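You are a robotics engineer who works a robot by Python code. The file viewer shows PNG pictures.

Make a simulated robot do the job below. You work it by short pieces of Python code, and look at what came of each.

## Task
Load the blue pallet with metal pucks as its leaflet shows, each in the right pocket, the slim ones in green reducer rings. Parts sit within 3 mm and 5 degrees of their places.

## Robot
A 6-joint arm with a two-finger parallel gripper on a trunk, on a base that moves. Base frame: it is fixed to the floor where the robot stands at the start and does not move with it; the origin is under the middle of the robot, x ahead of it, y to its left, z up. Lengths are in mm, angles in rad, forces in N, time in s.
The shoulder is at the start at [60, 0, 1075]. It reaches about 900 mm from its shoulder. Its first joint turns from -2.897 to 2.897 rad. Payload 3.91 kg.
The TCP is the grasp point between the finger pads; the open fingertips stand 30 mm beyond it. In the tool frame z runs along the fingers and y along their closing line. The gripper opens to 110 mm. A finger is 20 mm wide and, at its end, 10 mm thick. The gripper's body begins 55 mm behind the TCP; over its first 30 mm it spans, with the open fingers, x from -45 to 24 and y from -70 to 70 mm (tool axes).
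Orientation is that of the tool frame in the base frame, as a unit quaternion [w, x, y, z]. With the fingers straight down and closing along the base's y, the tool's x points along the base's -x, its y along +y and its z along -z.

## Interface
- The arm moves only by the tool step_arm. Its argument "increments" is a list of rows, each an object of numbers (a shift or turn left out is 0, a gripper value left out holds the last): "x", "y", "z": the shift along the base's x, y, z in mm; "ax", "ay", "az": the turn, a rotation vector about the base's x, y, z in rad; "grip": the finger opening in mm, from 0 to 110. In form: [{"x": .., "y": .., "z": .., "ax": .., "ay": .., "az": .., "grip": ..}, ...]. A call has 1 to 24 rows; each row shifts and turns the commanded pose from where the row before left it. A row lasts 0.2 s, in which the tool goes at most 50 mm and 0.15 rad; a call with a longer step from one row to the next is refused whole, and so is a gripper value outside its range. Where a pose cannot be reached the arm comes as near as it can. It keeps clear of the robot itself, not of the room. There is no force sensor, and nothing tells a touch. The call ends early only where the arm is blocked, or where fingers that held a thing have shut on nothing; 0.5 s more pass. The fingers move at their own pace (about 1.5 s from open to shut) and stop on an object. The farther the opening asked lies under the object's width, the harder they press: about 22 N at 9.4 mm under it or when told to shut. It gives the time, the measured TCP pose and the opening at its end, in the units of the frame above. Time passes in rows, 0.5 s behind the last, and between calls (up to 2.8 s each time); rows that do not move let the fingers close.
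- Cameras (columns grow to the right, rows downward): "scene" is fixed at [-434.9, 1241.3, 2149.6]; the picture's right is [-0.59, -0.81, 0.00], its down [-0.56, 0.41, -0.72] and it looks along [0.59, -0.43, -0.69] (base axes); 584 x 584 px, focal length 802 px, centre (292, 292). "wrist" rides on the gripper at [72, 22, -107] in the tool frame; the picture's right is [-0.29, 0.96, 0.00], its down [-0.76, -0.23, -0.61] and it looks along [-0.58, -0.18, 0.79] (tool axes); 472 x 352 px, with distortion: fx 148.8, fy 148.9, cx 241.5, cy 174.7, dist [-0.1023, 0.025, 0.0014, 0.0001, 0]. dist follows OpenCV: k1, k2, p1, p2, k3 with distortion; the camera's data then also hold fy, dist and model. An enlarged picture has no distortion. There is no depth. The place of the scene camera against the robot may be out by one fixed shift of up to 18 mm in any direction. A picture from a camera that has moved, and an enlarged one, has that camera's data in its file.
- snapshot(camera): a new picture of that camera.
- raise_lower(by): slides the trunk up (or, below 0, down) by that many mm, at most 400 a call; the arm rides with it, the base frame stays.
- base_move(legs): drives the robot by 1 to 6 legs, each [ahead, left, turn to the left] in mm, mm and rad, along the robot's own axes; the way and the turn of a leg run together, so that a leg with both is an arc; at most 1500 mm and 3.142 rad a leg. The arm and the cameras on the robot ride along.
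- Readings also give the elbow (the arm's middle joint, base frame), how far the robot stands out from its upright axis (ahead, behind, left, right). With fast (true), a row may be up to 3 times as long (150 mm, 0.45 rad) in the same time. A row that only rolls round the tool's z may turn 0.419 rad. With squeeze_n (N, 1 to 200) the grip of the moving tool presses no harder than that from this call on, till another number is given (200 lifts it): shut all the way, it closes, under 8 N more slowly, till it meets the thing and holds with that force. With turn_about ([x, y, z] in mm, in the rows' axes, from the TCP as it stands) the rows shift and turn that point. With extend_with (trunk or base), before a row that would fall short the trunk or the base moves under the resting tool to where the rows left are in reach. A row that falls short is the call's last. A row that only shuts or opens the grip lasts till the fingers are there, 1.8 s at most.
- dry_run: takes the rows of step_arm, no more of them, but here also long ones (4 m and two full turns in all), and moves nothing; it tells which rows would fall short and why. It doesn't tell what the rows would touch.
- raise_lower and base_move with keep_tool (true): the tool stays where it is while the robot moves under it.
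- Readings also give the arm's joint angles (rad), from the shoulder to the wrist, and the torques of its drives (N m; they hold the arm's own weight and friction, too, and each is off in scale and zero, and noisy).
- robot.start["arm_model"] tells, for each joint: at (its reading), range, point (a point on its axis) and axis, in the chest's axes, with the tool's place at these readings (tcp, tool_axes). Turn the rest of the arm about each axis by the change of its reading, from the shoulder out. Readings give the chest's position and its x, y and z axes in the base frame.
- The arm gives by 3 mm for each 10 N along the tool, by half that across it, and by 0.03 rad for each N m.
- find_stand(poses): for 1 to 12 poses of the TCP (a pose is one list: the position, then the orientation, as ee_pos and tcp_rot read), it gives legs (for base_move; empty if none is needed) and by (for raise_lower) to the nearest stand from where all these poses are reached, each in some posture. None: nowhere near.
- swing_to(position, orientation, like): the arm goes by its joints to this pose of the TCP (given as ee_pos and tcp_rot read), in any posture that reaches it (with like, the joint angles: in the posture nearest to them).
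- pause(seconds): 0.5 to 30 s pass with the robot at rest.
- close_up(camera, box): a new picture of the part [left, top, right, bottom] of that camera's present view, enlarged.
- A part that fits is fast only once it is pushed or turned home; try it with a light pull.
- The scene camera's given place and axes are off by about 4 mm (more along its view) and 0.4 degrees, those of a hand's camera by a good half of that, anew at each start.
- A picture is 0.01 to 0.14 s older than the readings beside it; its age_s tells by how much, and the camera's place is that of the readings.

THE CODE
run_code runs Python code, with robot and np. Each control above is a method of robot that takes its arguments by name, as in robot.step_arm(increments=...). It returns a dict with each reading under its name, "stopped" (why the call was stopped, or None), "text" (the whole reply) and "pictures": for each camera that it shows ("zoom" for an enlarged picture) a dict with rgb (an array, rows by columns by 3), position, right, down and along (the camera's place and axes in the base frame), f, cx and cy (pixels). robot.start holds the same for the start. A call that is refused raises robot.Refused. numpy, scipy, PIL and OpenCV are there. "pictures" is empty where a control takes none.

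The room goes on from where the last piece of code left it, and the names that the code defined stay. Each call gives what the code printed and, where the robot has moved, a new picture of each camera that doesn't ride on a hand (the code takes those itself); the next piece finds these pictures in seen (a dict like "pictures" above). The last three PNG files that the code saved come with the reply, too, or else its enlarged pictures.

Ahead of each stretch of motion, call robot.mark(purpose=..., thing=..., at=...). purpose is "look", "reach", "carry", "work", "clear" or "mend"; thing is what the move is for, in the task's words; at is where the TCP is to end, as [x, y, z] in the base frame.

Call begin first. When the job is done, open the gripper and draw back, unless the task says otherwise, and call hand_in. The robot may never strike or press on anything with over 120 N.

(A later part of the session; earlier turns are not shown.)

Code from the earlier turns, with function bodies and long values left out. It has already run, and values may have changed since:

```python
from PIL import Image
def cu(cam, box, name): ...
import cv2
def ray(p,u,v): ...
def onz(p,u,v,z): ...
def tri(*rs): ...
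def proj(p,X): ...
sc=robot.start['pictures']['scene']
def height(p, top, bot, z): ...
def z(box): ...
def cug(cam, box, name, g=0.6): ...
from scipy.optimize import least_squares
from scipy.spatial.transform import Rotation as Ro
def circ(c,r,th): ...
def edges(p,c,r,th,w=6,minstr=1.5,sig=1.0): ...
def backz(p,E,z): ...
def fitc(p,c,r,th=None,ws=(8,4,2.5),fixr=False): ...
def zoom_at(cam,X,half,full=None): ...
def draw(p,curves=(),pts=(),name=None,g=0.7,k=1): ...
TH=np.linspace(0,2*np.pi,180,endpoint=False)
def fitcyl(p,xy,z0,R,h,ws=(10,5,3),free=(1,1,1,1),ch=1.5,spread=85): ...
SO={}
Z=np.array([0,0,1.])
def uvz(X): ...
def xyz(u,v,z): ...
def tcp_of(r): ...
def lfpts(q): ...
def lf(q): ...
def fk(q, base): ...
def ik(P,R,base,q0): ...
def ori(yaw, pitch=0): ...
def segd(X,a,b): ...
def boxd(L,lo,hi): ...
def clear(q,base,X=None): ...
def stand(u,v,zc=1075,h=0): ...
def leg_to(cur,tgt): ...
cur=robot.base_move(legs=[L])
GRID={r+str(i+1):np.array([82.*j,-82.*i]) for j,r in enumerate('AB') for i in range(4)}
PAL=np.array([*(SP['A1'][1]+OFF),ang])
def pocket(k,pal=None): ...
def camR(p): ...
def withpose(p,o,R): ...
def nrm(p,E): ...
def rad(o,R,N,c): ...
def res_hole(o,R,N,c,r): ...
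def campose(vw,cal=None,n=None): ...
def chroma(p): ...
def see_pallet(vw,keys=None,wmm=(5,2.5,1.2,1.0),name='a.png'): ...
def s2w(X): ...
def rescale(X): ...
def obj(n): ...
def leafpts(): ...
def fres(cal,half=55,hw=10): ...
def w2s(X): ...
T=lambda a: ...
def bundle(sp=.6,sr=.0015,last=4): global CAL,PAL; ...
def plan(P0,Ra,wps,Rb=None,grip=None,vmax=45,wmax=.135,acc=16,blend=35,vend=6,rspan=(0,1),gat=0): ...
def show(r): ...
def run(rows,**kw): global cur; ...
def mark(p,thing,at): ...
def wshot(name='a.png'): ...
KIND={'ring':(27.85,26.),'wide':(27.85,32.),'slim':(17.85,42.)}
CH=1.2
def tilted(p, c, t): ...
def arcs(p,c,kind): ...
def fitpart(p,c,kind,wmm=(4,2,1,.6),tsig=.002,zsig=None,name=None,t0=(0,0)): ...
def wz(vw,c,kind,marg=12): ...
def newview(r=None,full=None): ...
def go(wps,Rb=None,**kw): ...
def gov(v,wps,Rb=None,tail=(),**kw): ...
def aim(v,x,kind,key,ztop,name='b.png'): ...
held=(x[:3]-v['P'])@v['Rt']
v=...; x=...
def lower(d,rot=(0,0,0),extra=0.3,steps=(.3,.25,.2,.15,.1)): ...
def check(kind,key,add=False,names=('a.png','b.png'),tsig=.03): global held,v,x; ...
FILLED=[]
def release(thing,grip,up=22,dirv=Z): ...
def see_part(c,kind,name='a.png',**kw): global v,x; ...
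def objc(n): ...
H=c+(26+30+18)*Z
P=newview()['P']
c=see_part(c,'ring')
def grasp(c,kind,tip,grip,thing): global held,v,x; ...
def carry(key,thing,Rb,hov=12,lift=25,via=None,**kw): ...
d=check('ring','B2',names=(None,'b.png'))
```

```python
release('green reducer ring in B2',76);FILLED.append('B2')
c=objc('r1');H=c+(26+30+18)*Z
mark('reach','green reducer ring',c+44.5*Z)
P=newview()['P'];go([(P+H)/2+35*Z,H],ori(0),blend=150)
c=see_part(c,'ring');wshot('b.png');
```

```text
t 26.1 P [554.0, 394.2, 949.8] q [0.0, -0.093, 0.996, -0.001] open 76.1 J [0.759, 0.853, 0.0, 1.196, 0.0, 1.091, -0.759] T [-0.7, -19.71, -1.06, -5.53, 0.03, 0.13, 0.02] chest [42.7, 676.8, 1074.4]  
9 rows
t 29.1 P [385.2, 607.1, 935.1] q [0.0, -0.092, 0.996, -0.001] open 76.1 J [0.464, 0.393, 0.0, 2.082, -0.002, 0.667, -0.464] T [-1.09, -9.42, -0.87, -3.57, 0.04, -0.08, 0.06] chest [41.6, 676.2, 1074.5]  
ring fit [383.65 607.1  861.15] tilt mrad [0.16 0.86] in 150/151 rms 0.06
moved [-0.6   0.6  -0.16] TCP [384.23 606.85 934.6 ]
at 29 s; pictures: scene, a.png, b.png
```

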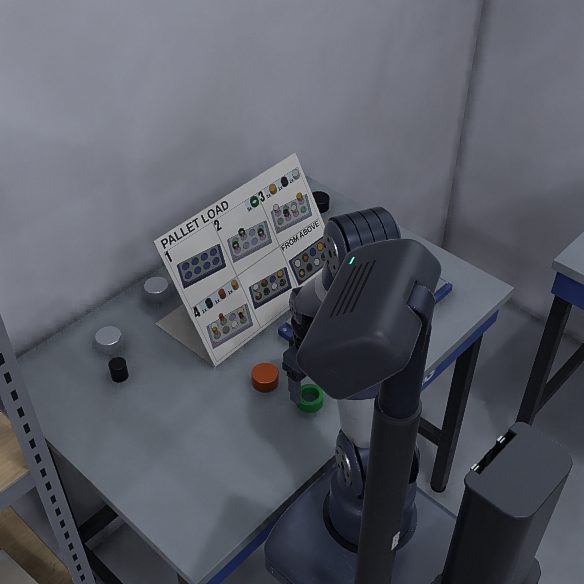

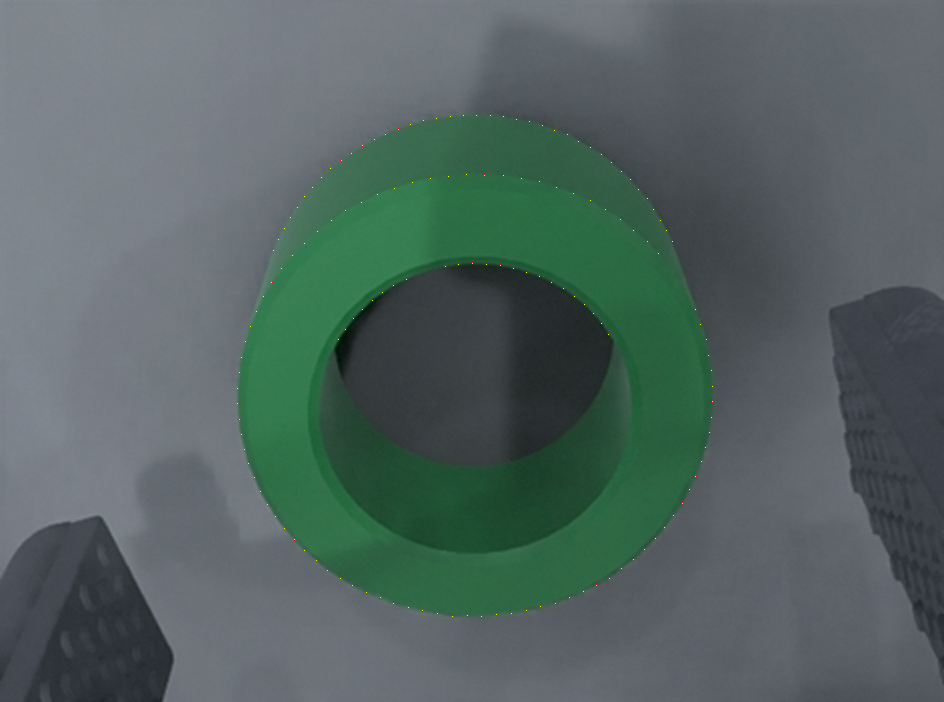

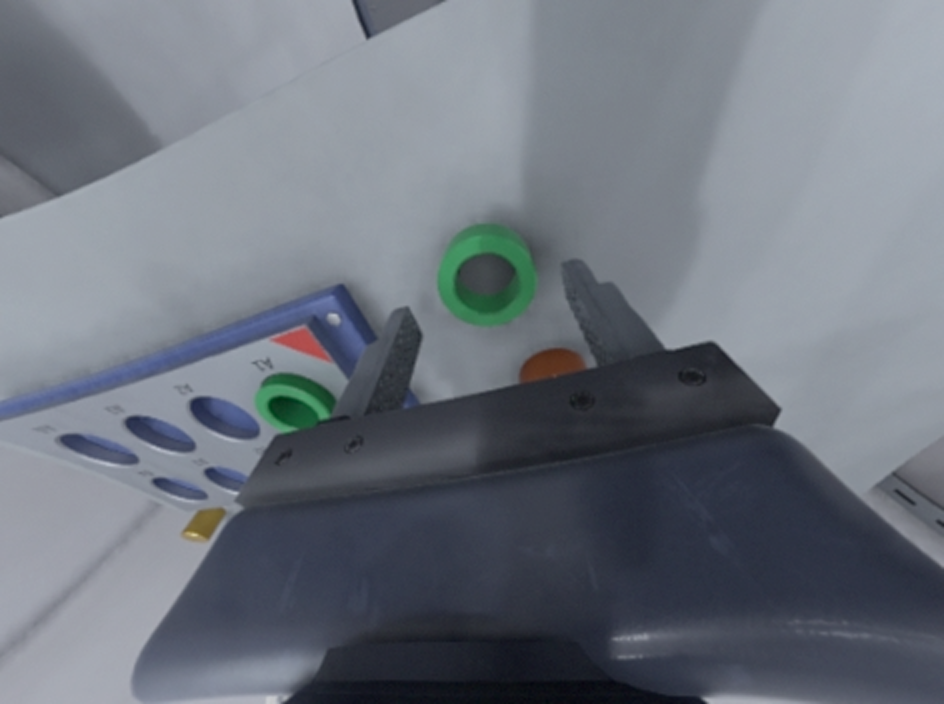

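```python
if grasp(c,'ring',14.5,40,'green reducer ring'):
    carry('A4','green reducer ring',ori(-30));d=check('ring','A4',add=True)
```

```text
ring fit [383.68 607.1  861.14] tilt mrad [0.38 0.62] in 151/153 rms 0.06
moved [ 0.03  0.01 -0.01] TCP [384.23 606.85 934.6 ]
4 rows
t 30.7 P [384.9, 606.8, 905.5] q [0.004, -0.094, 0.996, 0.003] open 54.9 J [0.469, 0.482, 0.0, 2.1, 0.014, 0.555, -0.482] T [-0.61, -11.04, -0.85, -2.53, 0.03, 0.02, 0.06] chest [41.7, 676.2, 1074.5]  
ring fit [384.39 606.81 860.7 ] tilt mrad [2.65 1.48] in 135/137 rms 0.07
held [ 0.89  0.25 43.93]
14 rows
t 34.5 P [506.9, 218.9, 951.2] q [-0.005, 0.166, 0.986, -0.001] open 54.9 J [1.042, 1.07, 0.0, 0.775, -0.007, 1.3, -0.52] T [-0.45, -23.59, -0.94, -6.08, 0.06, -0.03, -0.01] chest [42.6, 675.7, 1074.2]  
A3:65/0.06 B3:67/0.12 B4:20/0.11 n [ 0.15  1.03 -0.06] [-4.63 -0.64 -0.26]
CAL [-1.66 -2.01  2.63] [ 2.88 -1.08  2.19] half 56.77 PAL [457.5  458.82 895.06] 0.1961 sd [0.38 0.19 0.7 ] [0.46 0.3  0.75]
[[ 0.12  0.59 -0.17 -1.27  0.43  0.03]]
ring fit [504.34 217.1  907.06] tilt mrad [-1.38 15.81] in 129/133 rms 0.07
to floor [  1.1    0.44 -24.01] held [ 1.11  0.25 43.57] was [ 0.89  0.25 43.93]
at 35 s; pictures: scene, c.png, a.png, b.png
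```

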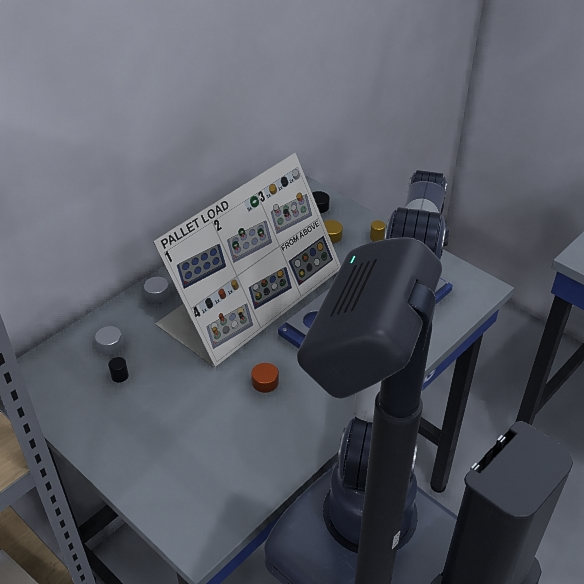

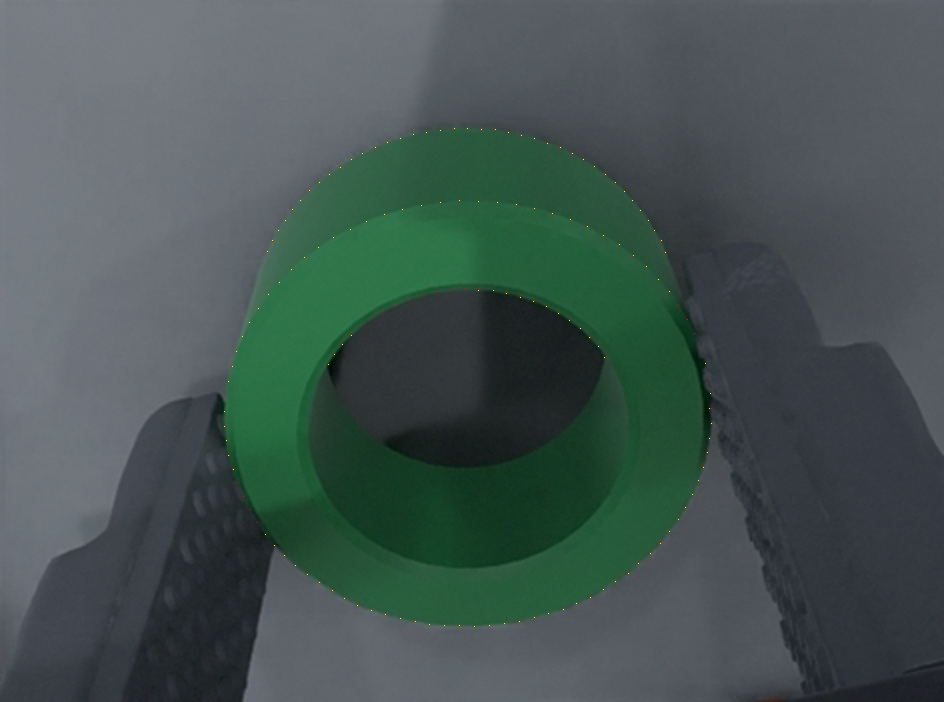

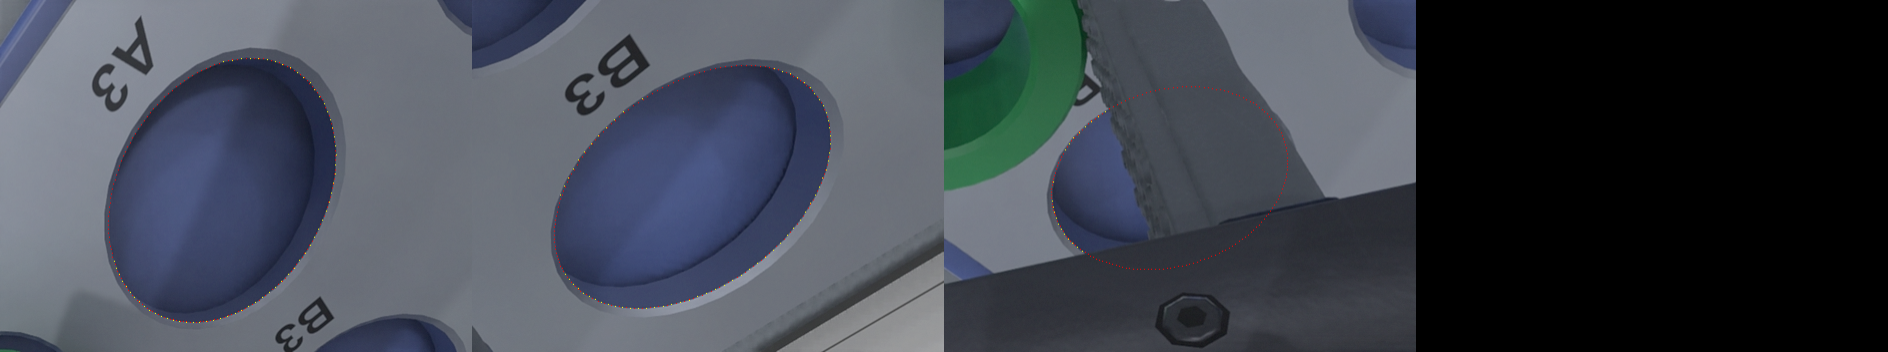

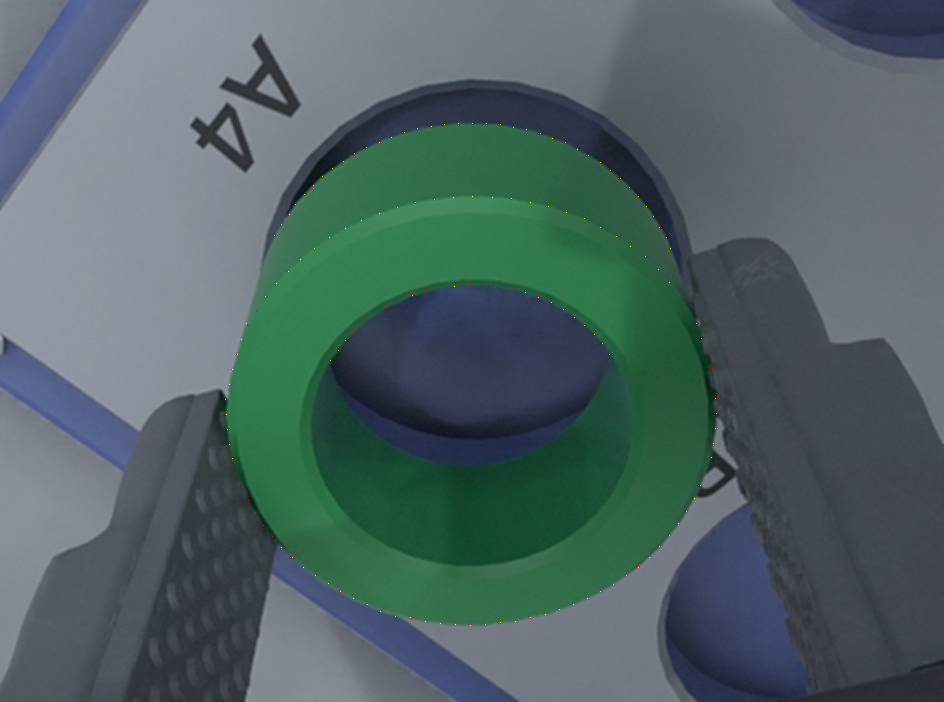

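```python
def seat(kind,key,steps=(.22,.25,.25,.18,.1),extra=.2,names=(None,'b.png')):
    w=np.r_[-x[3:5],0.]
    if np.linalg.norm(w)<.006: w*=0
    dd=d-np.cross(w,v['Rt']@held)
    run(lower(dd,w,extra,steps));return check(kind,key,names=names)
d=seat('ring','A4')
```

```text
t 35.9 P [504.6, 218.9, 930.1] q [0.002, 0.17, 0.985, 0.003] open 54.8 J [1.047, 1.091, 0.0, 0.801, 0.007, 1.248, -0.522] T [-1.71, -21.47, -0.97, -5.77, 0.51, -1.13, 0.01] chest [42.1, 676.2, 1075.9]  
A3:62/0.06 B3:75/0.10 n [ 0.15 -0.75  1.39] [-3.   -2.29 -1.65]
ring fit [505.82 217.35 886.71] tilt mrad [ -49.58 -107.61] in 77/94 rms 0.11
to floor [-0.38  0.19 -3.65] held [-1.62 -0.21 42.81] was [ 1.11  0.25 43.57]
at 36 s; pictures: scene, b.png
```

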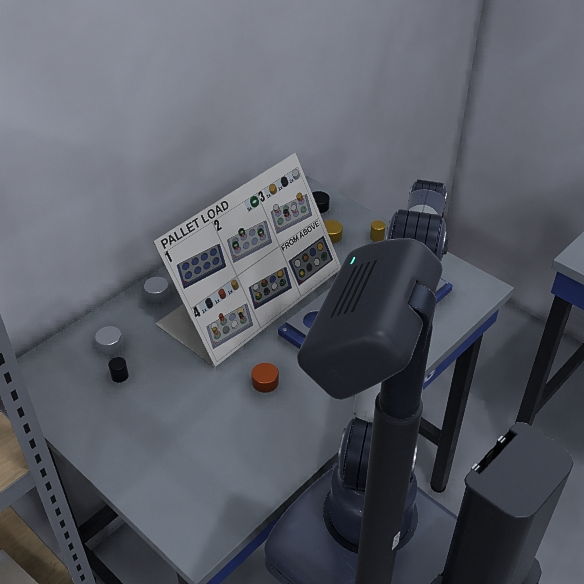

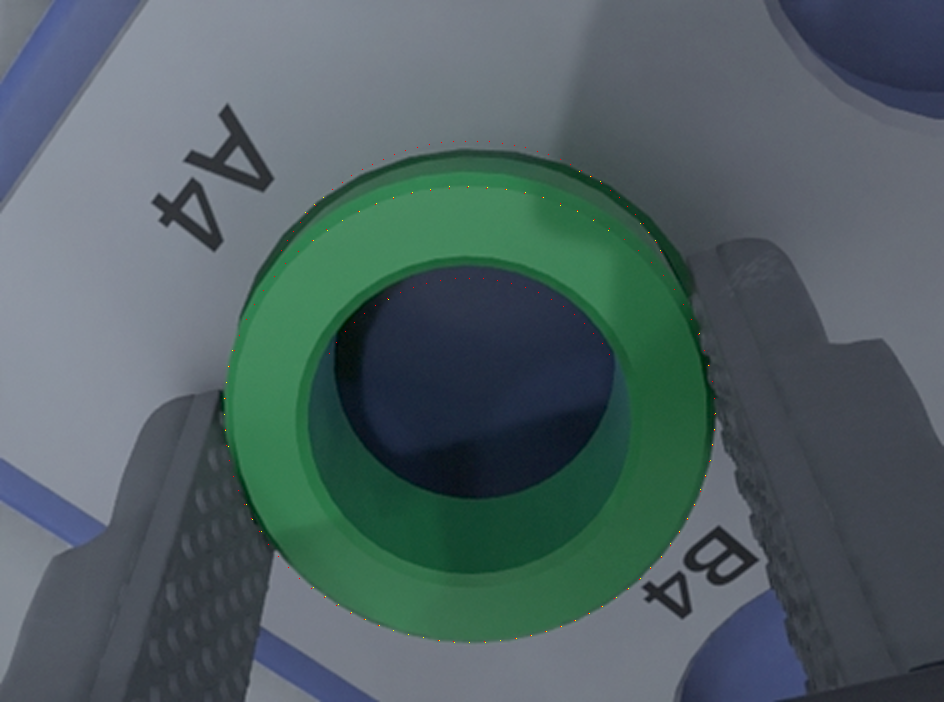

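```python
v=newview();see_pallet(v,['A3','B3','B4'],name=None)
for t0 in [(-.07,-.16),(-.09,-.22)]:
    x=fitpart(wz(v,x[:3],'ring'),x[:3]+[1,0,1],'ring',tsig=.2,t0=t0,name='b.png')
print(pocket('A4'),v['P']+v['n'][:3],Ro.from_matrix(v['Rt']@ori(-30).T).as_rotvec()*1000)
print('held',(x[:3]-v['P']-v['n'][:3])@v['Rt'],'tilt in tool',np.r_[x[3:5],0]@v['Rt'])
```

```text
A3:59/0.06 B3:74/0.11 n [ 0.14 -0.73  1.37] [-3.19 -2.54 -1.74]
ring fit [507.47 217.2  887.24] tilt mrad [ -98.83 -248.  ] in 96/119 rms 0.11
ring fit [507.29 217.02 887.29] tilt mrad [-113.68 -240.97] in 99/118 rms 0.12
[505.44 217.54 895.06] [504.03 218.1  929.75] [ 2.99 -5.05 -4.01]
held [-3.28 -0.13 42.47] tilt in tool [ 0.03 -0.27 -0.  ]
at 36 s; pictures: b.png
```

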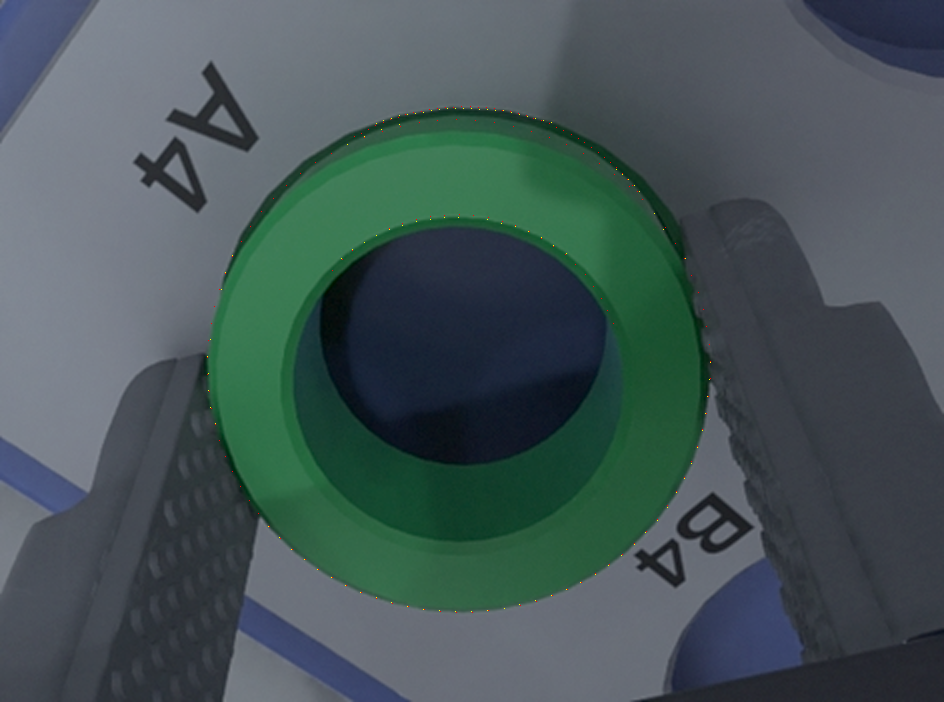

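```python
ex,ey=v['Rt'][:,0],v['Rt'][:,1]
held=np.array([-2.9,0.2,42.7]);w=0.2*ey;sh=4.6*ex
mark('mend','green reducer ring in pocket A4',v['P']+16*Z)
rows=[dict(z=6.,x=float(sh[0]*.4),y=float(sh[1]*.4))]+[dict(z=zz,x=float(sh[0]*.2),y=float(sh[1]*.2),ax=float(w[0]/3),ay=float(w[1]/3)) for zz in(5.,3.,1.)]
run(rows,turn_about=[float(a) for a in v['Rt']@held])
d=check('ring','A4',tsig=.2)
```

```text
t 37.1 P [509.6, 217.1, 942.4] q [-0.093, 0.169, 0.981, 0.02] open 54.8 J [1.014, 1.216, 0.0, 0.518, -0.084, 1.578, -0.48] T [-0.71, -24.86, -0.83, -6.15, -0.16, 0.2, 0.02] chest [43.5, 675.1, 1075.0]  
A3:66/0.05 B3:58/0.06 n [-0.06  0.15  0.09] [-3.5  -1.29  1.84]
ring fit [503.24 219.77 902.08] tilt mrad [ 57.73 -16.4 ] in 109/117 rms 0.11
to floor [  2.19  -2.23 -19.02] held [-0.58  1.44 40.57] was [-2.9  0.2 42.7]
at 37 s; pictures: scene, a.png, b.png
```

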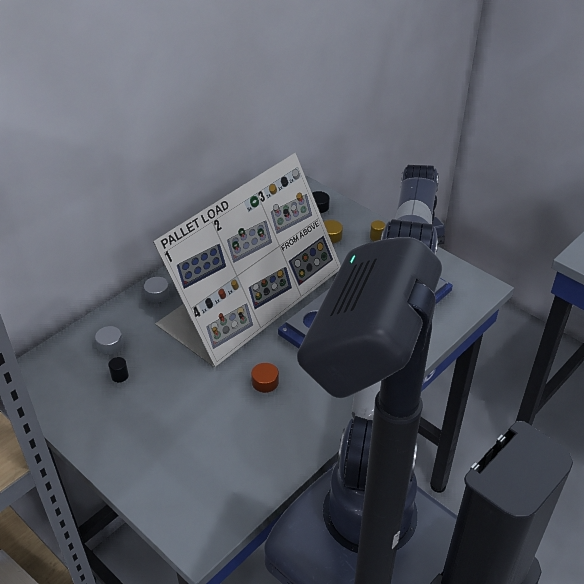

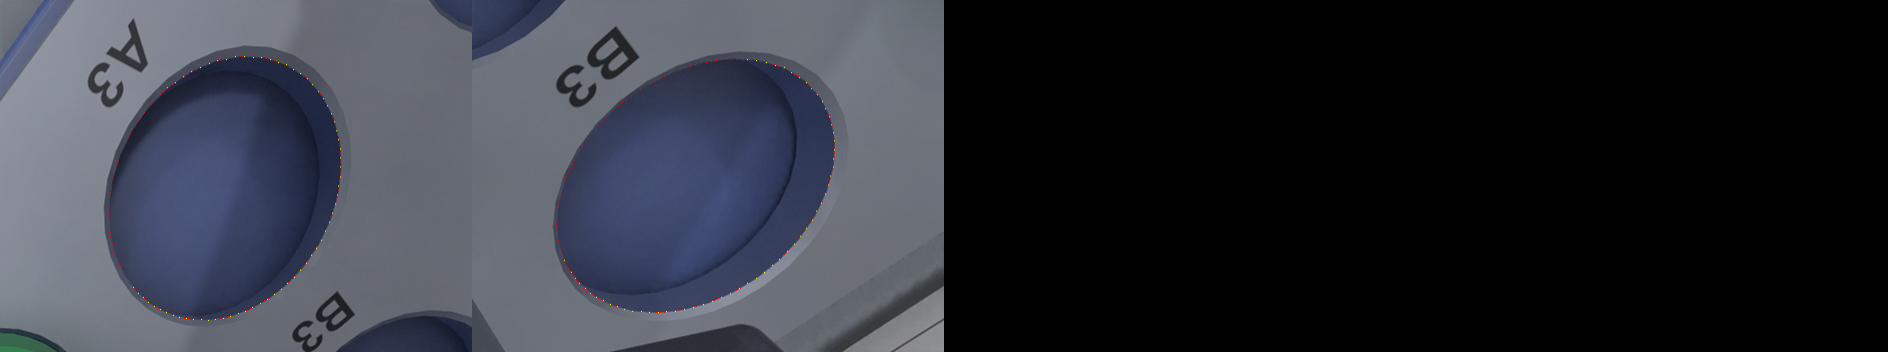

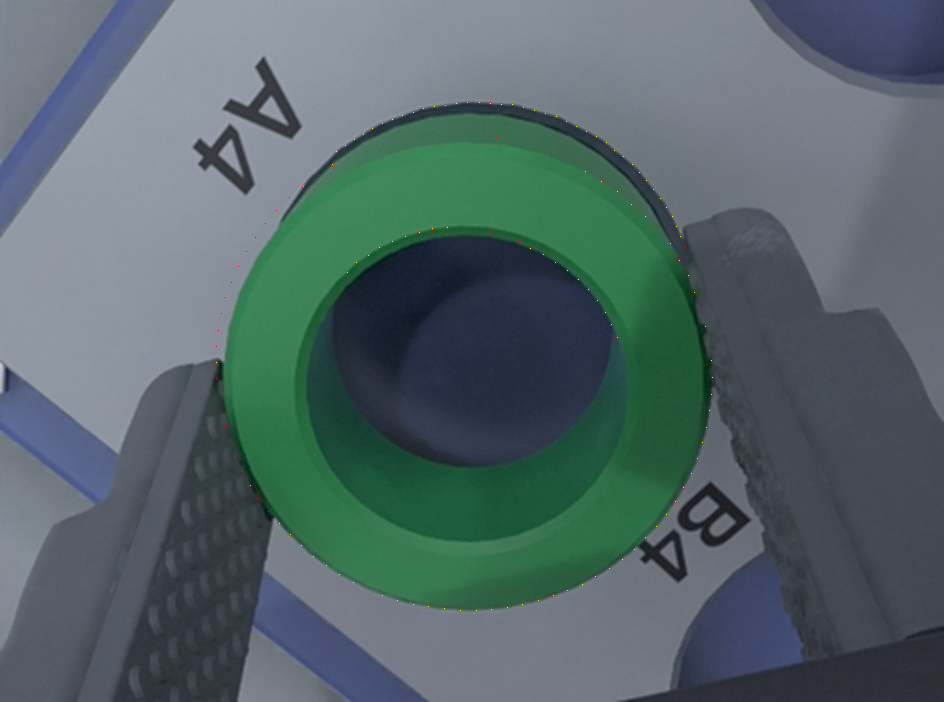

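```python
def arcs(p,c,kind):
    Rr,h=KIND[kind];o=np.array(p['position']);d=c[:2]-o[:2];a=np.arctan2(d[1],d[0]);D=np.linalg.norm(d)
    A=[(h-CH,Rr,TH[::2])]
    if D>Rr+3:
        sp=np.arccos(Rr/D)*.95;A.append((CH,Rr,a+np.pi+np.linspace(-sp,sp,40)))
    if kind=='ring' and D>25:
        A+=[(h-1.5,18.35,a+np.linspace(-np.pi,np.pi,50)),(1.5,18.35,a+np.linspace(-1,1,25))]
    return A
def fitheld(vw,kind,h0,up0,name=None,dts=(0,),bottom=True):
    # pose in the tool frame: bottom centre h, up axis u (turned about the tool's y and a little about x)
    o,R=campose(vw);Rt=Ro.from_rotvec(vw['n'][3:]).as_matrix()@vw['Rt'];P=vw['P']+vw['n'][:3]
    p=wz(vw,P+Rt@h0,kind,marg=7);hh=KIND[kind][1]
    def tow(q):
        u=Rt@(Ro.from_rotvec([0,q[3],0]).apply(up0)+[0,q[4],0]);u/=np.linalg.norm(u);t=np.cross(Z,u);t*=np.arcsin(np.linalg.norm(t))/max(np.linalg.norm(t),1e-9)
        return np.r_[P+Rt@q[:3]-hh*u,t[:2]],u
    best=None
    for dt in dts:
      for wmm in((3,1.5,.8,.5),(1.2,.7,.5)):
        q=np.r_[h0+hh*up0,dt,0]
        for w in wmm:
            x,_=tow(q);pt=tilted(p,x[:3],x[3:]);A=arcs(pt,x[:3],kind);k=p['f']/((x[:3]-o)@p['along'])
            if not bottom: A=[a for a in A if a[0]!=CH]
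            Es=[edges(pt,x[:3]+dz*Z,r,th,max(2.,w*k),minstr=.9) for dz,r,th in A]
            def f(q):
                x,_=tow(q);pt=tilted(p,x[:3],x[3:])
                return np.concatenate([np.linalg.norm(backz(pt,E,x[2]+dz)[:,:2]-x[:2],axis=1)-r for E,(dz,r,th) in zip(Es,A)])
            def g(q):
                r=f(q);r=np.sign(r)*np.sqrt(np.log1p((r/(w/5))**2))*.5
                return np.r_[r,(q[1]-.35)/.4,q[4]/.004,(q[3]-dt)/(.02 if w>1 else .1)]
            q=least_squares(g,q,x_scale=[1,1,1,.01,.01]).x
        r=f(q);sc_=np.exp(-(r/.15)**2).sum()
        if best is None or sc_>best[0]: best=(sc_,q.copy(),r,A,Es)
    sc_,q,r,A,Es=best;x,u=tow(q);ok=np.abs(r)<.25
    print(kind,'held fit',x[:3],'tilt mrad',x[3:]*1000,'turned',round(q[3]*1000,1),'in %d/%d rms %.2f'%(ok.sum(),len(r),r[ok].std()))
    if name: draw(tilted(p,x[:3],x[3:]),[circ(x[:3]+dz*Z,r_,th) for dz,r_,th in A],[np.concatenate(Es)[ok]],name,k=2)
    return x,(x[:3]-P)@Rt,u@Rt
def refine_view(vw,name=None):
    # outer rims of every pocket in view + blue rims of the empty ones, with the pose-noise prior
    def solve(Ns,fs):
        def f(n):
            o,R=campose(vw,n=n);r=np.concatenate([res_hole(o,R,N[::2],pocket(k),28.35) for k,N in vw['pk'].items()]+[rad(o,R,N,pocket(k))-29.85 for k,N in Ns.items()]+[[0.]])
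            return np.r_[np.sign(r)*np.sqrt(np.log1p((r/fs)**2))*.6,n[:3]/.7,n[3:]/.0015]
        vw['n']=least_squares(f,vw['n'],x_scale=[1,1,1,.003,.003,.003]).x
    solve({},.3);ps={};o,R=campose(vw);full=withpose(vw['full'],o,R)
    for k in GRID:
        c=pocket(k)
        if (c-o)@R[:,2]<0.4*np.linalg.norm(c-o) or np.linalg.norm(c-o)>290: continue
        m=proj(full,c)[0]
        if 5<m[0]<467 and 0<m[1]<240-0.22*(m[0]-120): ps[k]=wz(vw,c-13*Z,'ring',5)
    for w in(.8,.5):
        o,R=campose(vw);Es={k:edges(withpose(p,o,R),pocket(k),29.85,TH[::2],max(2,w*p['f']/((pocket(k)-o)@R[:,2])),minstr=2) for k,p in ps.items()}
        Ns={k:nrm(ps[k],E) for k,E in Es.items()};solve(Ns,.15)
    o,R=campose(vw);ims=[];out=[]
    for k,p in ps.items():
        r=rad(o,R,Ns[k],pocket(k))-29.85;g=np.abs(r)<.3;out.append('%s:%d/%+.2f'%(k,g.sum(),r[g].mean() if g.any() else 0))
        ims.append(cv2.resize(draw(withpose(p,o,R),[circ(pocket(k),29.85,TH)],[Es[k][g]]),(472,352)))
    print('outer',' '.join(out),'n',vw['n'][:3],vw['n'][3:]*1000)
    while len(ims)%4: ims.append(ims[0]*0)
    if name: Image.fromarray(np.vstack([np.hstack(ims[i:i+4]) for i in range(0,len(ims),4)])).save(name)
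def check(kind,key,names=('a.png','b.png'),**kw):
    global v,x,held,hup
    v=newview();see_pallet(v,[k for k in GRID if k not in FILLED and k!=key],name=None);refine_view(v,names[0])
    x,h,hup=fitheld(v,kind,held,hup,names[1],**kw)
    d=pocket(key)-12*Z-x[:3];ey=v['Rt'][:,1];print('to floor',d,'(along closing %.2f, across %.2f)'%(d[:2]@ey[:2],d@np.cross(Z,ey)),'held',h,'was',held);held=h;return d
held=np.array([-2.9,.3,42.7]);hup=np.array([np.sin(.2),0,-np.cos(.2)])
d=check('ring','A4',dts=(-.05,0,.05))
```

```text
A3:66/0.06 B3:57/0.06 n [-0.05  0.32  0.39] [-6.52 -1.51  2.  ]
outer A2:46/+0.02 A3:78/+0.02 A4:41/+0.02 B2:55/-0.01 B3:86/+0.02 B4:15/+0.02 n [-0.05 -0.06 -0.24] [-0.29 -0.09  1.52]
ring held fit [504.12 218.04 899.58] tilt mrad [-2.51  6.86] turned 14.4 in 196/197 rms 0.08
to floor [  1.32  -0.51 -16.52] (along closing -0.04, across -1.41) held [-2.36  0.08 42.74] was [-2.9  0.3 42.7]
at 37 s; pictures: a.png, b.png
```

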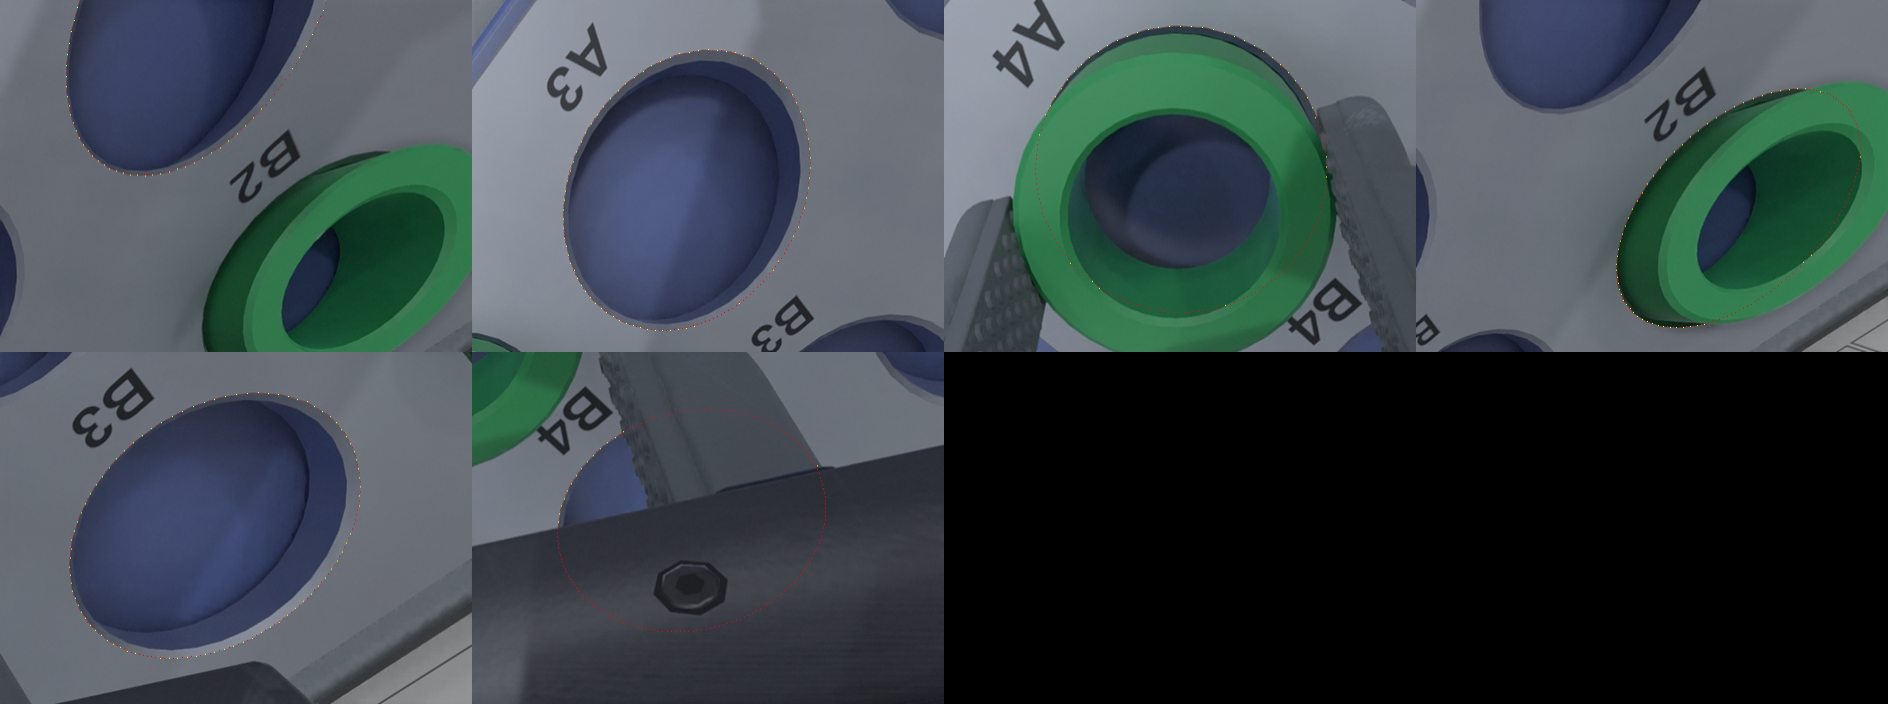

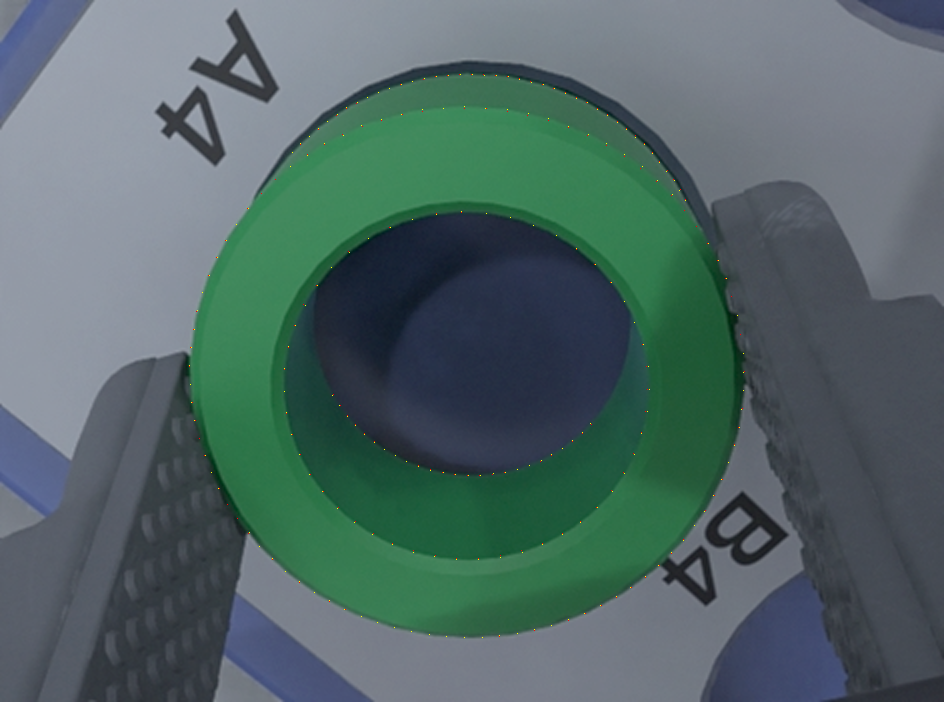

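```python
def row(dv,**k): return dict(x=float(dv[0]),y=float(dv[1]),z=float(dv[2]),**k)
run([row([d[0],d[1],-4])]);d=check('ring','A4',names=(None,'a.png'))
if np.linalg.norm(d[:2])<.45:
    dz=d[2]+1.3
    run([row([d[0]*.7,d[1]*.7,dz*.25]),row([0,0,dz*.35]),row([0,0,dz*.25]),row([0,0,dz*.15])]);d=check('ring','A4',names=(None,'b.png'),bottom=False)
```

```text
t 37.6 P [511.8, 216.7, 938.2] q [-0.092, 0.169, 0.981, 0.02] open 54.8 J [1.012, 1.229, 0.0, 0.508, -0.082, 1.576, -0.478] T [-0.59, -25.69, -0.69, -6.09, -0.01, 0.16, 0.01] chest [43.5, 675.1, 1075.0]  
A3:68/0.06 B3:59/0.05 n [-0.97 -0.83 -0.17] [-3.69  0.3  -1.59]
outer A3:75/+0.01 A4:44/+0.00 B2:54/-0.01 B3:86/+0.03 B4:15/-0.00 n [-1.01 -1.   -0.53] [-0.79  0.54 -1.71]
ring held fit [506.15 217.5  895.24] tilt mrad [-5.71  9.04] turned 2.2 in 196/197 rms 0.06
to floor [ -0.71   0.03 -12.18] (along closing -0.20, across 0.68) held [-2.26  0.08 42.68] was [-2.36  0.08 42.74]
at 38 s; pictures: scene, a.png
```

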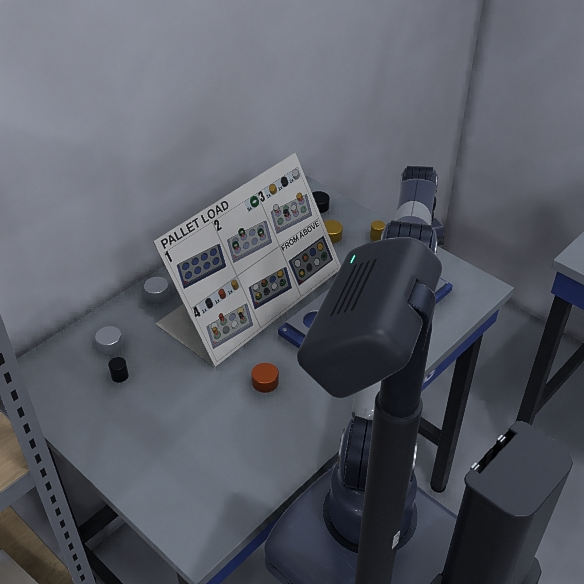

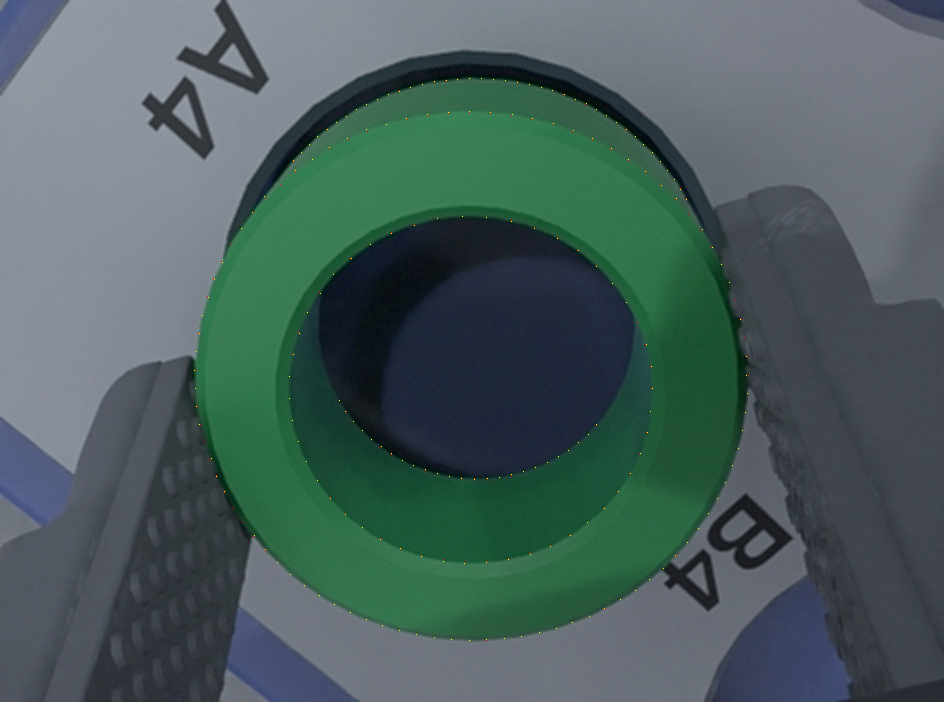

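```python
d=check('ring','A4',names=(None,None))
if np.linalg.norm(d[:2])>.45:
    run([row([d[0]*.7,d[1]*.7,-.5])]);d=check('ring','A4',names=(None,'a.png'))
if np.linalg.norm(d[:2])<.45:
    dz=d[2]+1.3
    run([row([d[0]*.5,d[1]*.5,dz*.25]),row([0,0,dz*.35]),row([0,0,dz*.25]),row([0,0,dz*.15])]);d=check('ring','A4',names=(None,'b.png'),bottom=False)
```

```text
A3:68/0.06 B3:58/0.06 n [-0.97 -0.73 -0.01] [-5.42  0.04 -1.4 ]
outer A3:76/+0.01 A4:43/-0.01 B2:54/-0.01 B3:86/+0.03 B4:15/-0.00 n [-1.02 -1.   -0.55] [-0.63  0.48 -1.75]
ring held fit [506.12 217.48 895.21] tilt mrad [-6.86 10.03] turned 0.6 in 197/197 rms 0.07
to floor [ -0.69   0.06 -12.15] (along closing -0.17, across 0.67) held [-2.25  0.04 42.69] was [-2.26  0.08 42.68]
t 38.3 P [512.6, 216.3, 937.7] q [-0.092, 0.169, 0.981, 0.02] open 54.8 J [1.012, 1.225, 0.0, 0.517, -0.082, 1.569, -0.478] T [-0.69, -24.48, -1.09, -6.47, -0.06, 0.29, 0.0] chest [43.4, 675.1, 1075.0]  
A3:67/0.06 B3:60/0.07 n [-0.87 -0.89  0.38] [-3.77 -1.12 -0.58]
outer A3:77/+0.02 A4:44/-0.03 B2:54/+0.00 B3:86/+0.02 B4:13/-0.08 n [-0.89 -1.08 -0.06] [ 0.01 -0.59 -0.75]
ring held fit [505.18 217.97 894.11] tilt mrad [-9.29  8.84] turned -1.4 in 194/197 rms 0.07
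to floor [  0.26  -0.43 -11.05] (along closing -0.32, across -0.39) held [-2.34  0.   42.78] was [-2.25  0.04 42.69]
at 38 s; pictures: scene, a.png
```

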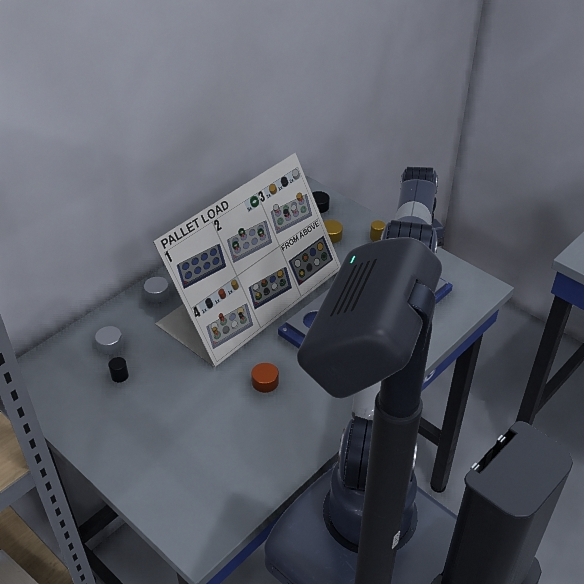

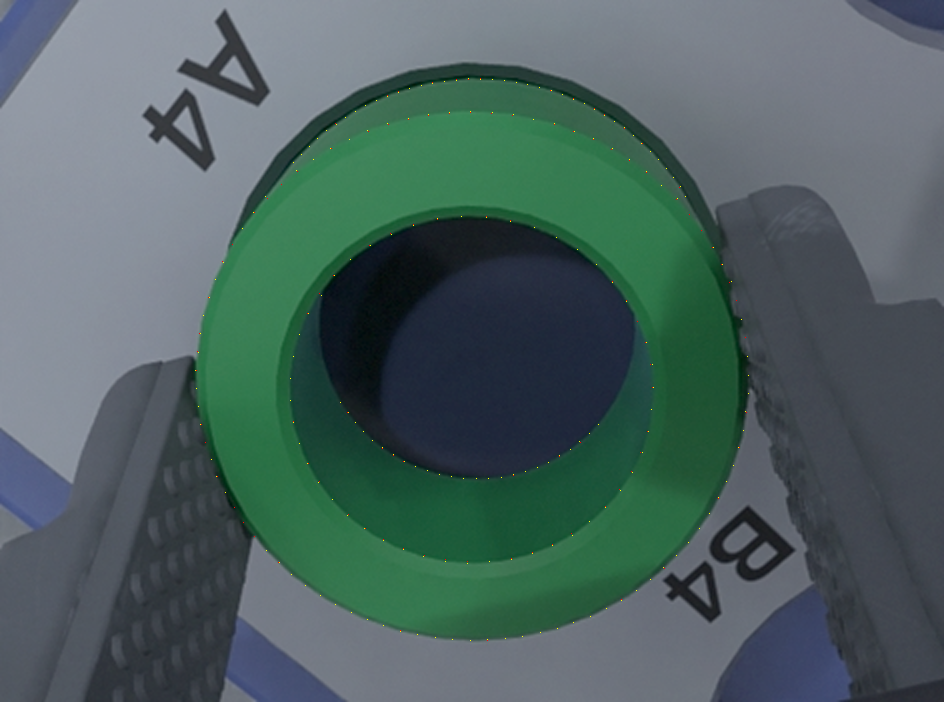

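```python
dz=d[2]+1.3
run([row([.1,-.2,-2]),row([0,0,(dz+2)*.4]),row([0,0,(dz+2)*.4]),row([0,0,(dz+2)*.2])]);d=check('ring','A4',names=(None,'b.png'),bottom=False,dts=(-.1,0,.1))
```

```text
t 39.6 P [510.9, 216.8, 928.0] q [-0.092, 0.169, 0.981, 0.02] open 54.8 J [1.014, 1.239, 0.0, 0.518, -0.082, 1.555, -0.478] T [-0.15, -24.73, -0.82, -6.19, -0.11, 0.21, -0.01] chest [43.4, 675.2, 1075.0]  
A3:70/0.07 B3:62/0.12 n [-0.32 -1.77 -0.26] [-8.01 -1.33 -0.06]
outer A3:80/+0.02 A4:40/+0.00 B2:51/-0.02 B3:80/+0.02 B4:12/+0.04 n [-0.35 -2.01 -1.03] [-1.5  -0.82 -0.39]
ring held fit [505.09 217.21 885.32] tilt mrad [-6.89 10.66] turned 2.1 in 151/153 rms 0.07
to floor [ 0.34  0.32 -2.26] (along closing 0.42, across -0.22) held [-2.2   0.04 42.62] was [-2.34  0.   42.78]
at 40 s; pictures: scene, b.png
```

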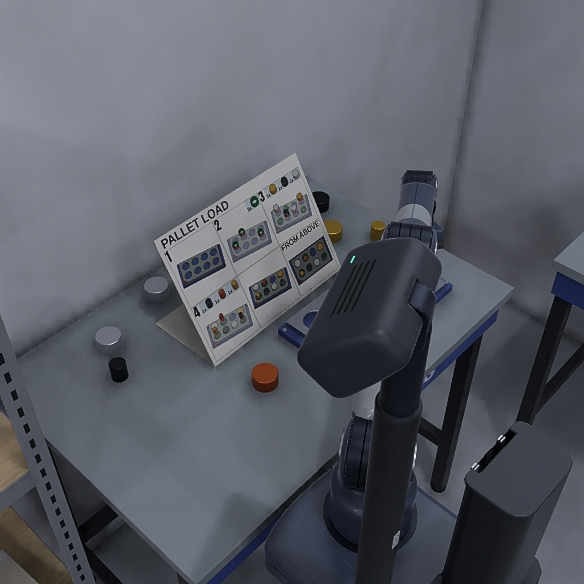

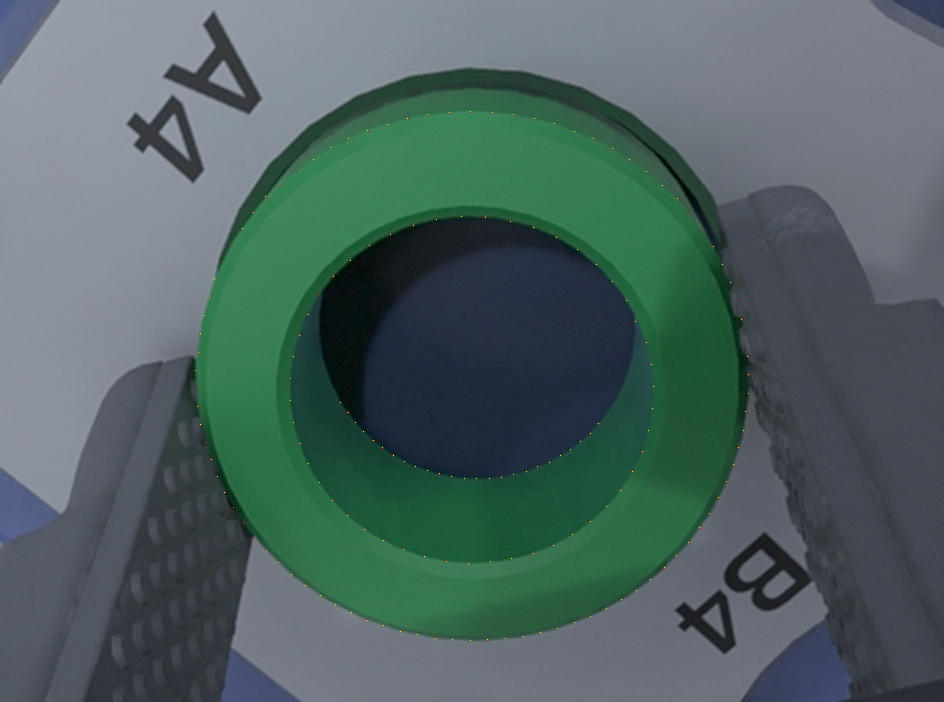

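```python
release('green reducer ring in A4',76);FILLED.append('A4')
def verify(key,kind,name='a.png'):
    vw=newview();see_pallet(vw,[k for k in GRID if k not in FILLED],name=None);refine_view(vw)
    c=pocket(key)-12*Z;global arcs;a0=arcs
    arcs=lambda p,c,k:[a for a in a0(p,c,k) if a[0]!=CH]
    try: xx=fitpart(wz(vw,c,kind),c,kind,wmm=(2,1,.6),tsig=.03,name=name)
    finally: arcs=a0
    print(key,kind,'off its place by',xx[:3]-c);return xx
RINGC={}
RINGC['A4']=verify('A4','ring')
TABLE={n:('slim' if n[0]=='s' else 'wide',objc(n)) for n in SO if n[0]!='r'}
TOP={k:26 for k in FILLED}
def obst(skip=()):
    X=[];t=TH[::6]
    for n,(k,c) in TABLE.items():
        if n not in skip: X+=[circ(c+z*KIND[k][1]*Z,r*KIND[k][0],t) for z,r in((1,1),(1,.5),(.5,1))]
    for k,h in TOP.items():
        if k not in skip: X+=[circ(pocket(k)+(h-12)*Z,r,t) for r in((17.85,8) if h==42 else (27.85,15))]
    Rp=Ro.from_rotvec([0,0,PAL[3]])
    X.append(np.array([PAL[:3]+Rp.apply([a,b,0]) for a in np.linspace(-55,137,20) for b in np.linspace(-300,55,36)]))
    return np.concatenate(X)
LPTS=leafpts()
def basepose():
    A=np.array(cur['chest axes']);c=cur['chest position'];return [c[0],c[1],np.arctan2(A[0,1],A[0,0]),c[2]]
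def sim(rows,P=None,R=None,q=None,b=None,skip=(),half=50,verbose=False,heldk=None):
    if P is None: vw=newview();P,R=vw['P'].copy(),vw['Rt']
    q=np.array(cur['joint angles']) if q is None else q;b=basepose() if b is None else b;X=obst(skip);m={};emax=0;dq=0
    for i,r in enumerate(rows):
        P=P+[r.get(k,0) for k in'xyz'];R=Ro.from_rotvec([r.get(k,0) for k in('ax','ay','az')]).as_matrix()@R
        q1,e=ik(P,R,b,q);dq=max(dq,np.abs(q1-q).max());q=q1;emax=max(e,emax)
        for nm,Y in(('leaf',LPTS),('parts',X)):
            c=clear(q,b,Y);L=(Y-P)@R;La=L.copy();La[:,1]=np.abs(L[:,1]);c['fing']=round(boxd(La,[-10,half-12,-55],[10,half+3,30]).min())
            if heldk:
                D=Y-(P+R@held);Rr,h=KIND[heldk];c['held']=round(np.hypot(np.maximum(np.linalg.norm(D[:,:2],axis=1)-Rr,0),np.maximum(np.maximum(-D[:,2],D[:,2]-h),0)).min())
            for k,val in c.items():
                if val<m.get((nm,k),(1e9,))[0]: m[nm,k]=(val,i)
        if verbose: print(i,uvz(P),q,round(e,1))
    print(len(rows),'rows; ik err',round(emax,1),'max dq',round(dq,2),'end q',q);print({a+'/'+k:val for (a,k),val in m.items() if val[0]<70})
    return P,R,q
def gpose(c,R,low):
    # TCP such that the lowest fingertip corner stands 'low' above the part's bottom and the part's axis runs through the pads
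    sp=abs(R[2,0]);s=-np.sign(R[2,0]) if sp>1e-3 else 0
    xa=s*min(6.,10*sp)      # where the axis crosses the finger's end
    pt=np.array([xa,0,30.]);corner=np.array([s*10,0,30.])
    return np.r_[c[:2]-(R@pt)[:2],c[2]+low-(R@corner)[2]]
c=TABLE['al1'][1];Rg=ori(0,-12);G=gpose(c,Rg,14);H=G+36*Z;print(uvz(c),uvz(G))
vw=newview();rows=plan(vw['P'],vw['Rt'],[xyz(560,400,985),xyz(640,705,985),xyz(850,708,975),H],Rg,blend=120)
sim(rows,skip=['al1']);print(robot.dry_run(increments=rows[:24])['text'])
```

```text
t 41.0 P [511.3, 216.0, 949.5] q [-0.092, 0.169, 0.981, 0.02] open 75.4 J [1.014, 1.215, 0.0, 0.497, -0.082, 1.599, -0.482] T [-0.54, -24.25, -1.06, -6.68, -0.05, 0.3, 0.01] chest [43.3, 675.2, 1075.0]  
A3:69/0.07 B3:59/0.10 B4:19/0.14 n [-0.46 -0.33  1.8 ] [-11.57  -2.07   0.84]
outer A2:49/+0.01 A3:78/+0.02 A4:51/+0.02 B2:55/+0.01 B3:86/+0.02 B4:34/-0.01 n [-0.46 -1.04  0.47] [ 0.39 -0.68 -0.31]
ring fit [505.33 217.74 881.91] tilt mrad [0.83 4.07] in 154/156 rms 0.07
A4 ring off its place by [-0.11  0.21 -1.14]
[[ 848.02  594.8  1127.46]
 [ 858.58  178.15 1127.46]
 [ 708.37  174.34  866.06]
 [ 697.81  590.99  866.06]]
[911.8  705.35 861.56] [907.59 705.35 906.98]
22 rows; ik err 0.0 max dq 0.19 end q [-0.08  1.14  0.    0.67 -0.02  1.12  0.09]
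{'leaf/fore': (69, 21), 'leaf/wrist': (61, 20), 'leaf/body': (39, 16), 'leaf/fing': (60, 15), 'parts/fing': (11, 0)}
every row is in reach
at 41 s; pictures: scene, a.png
```

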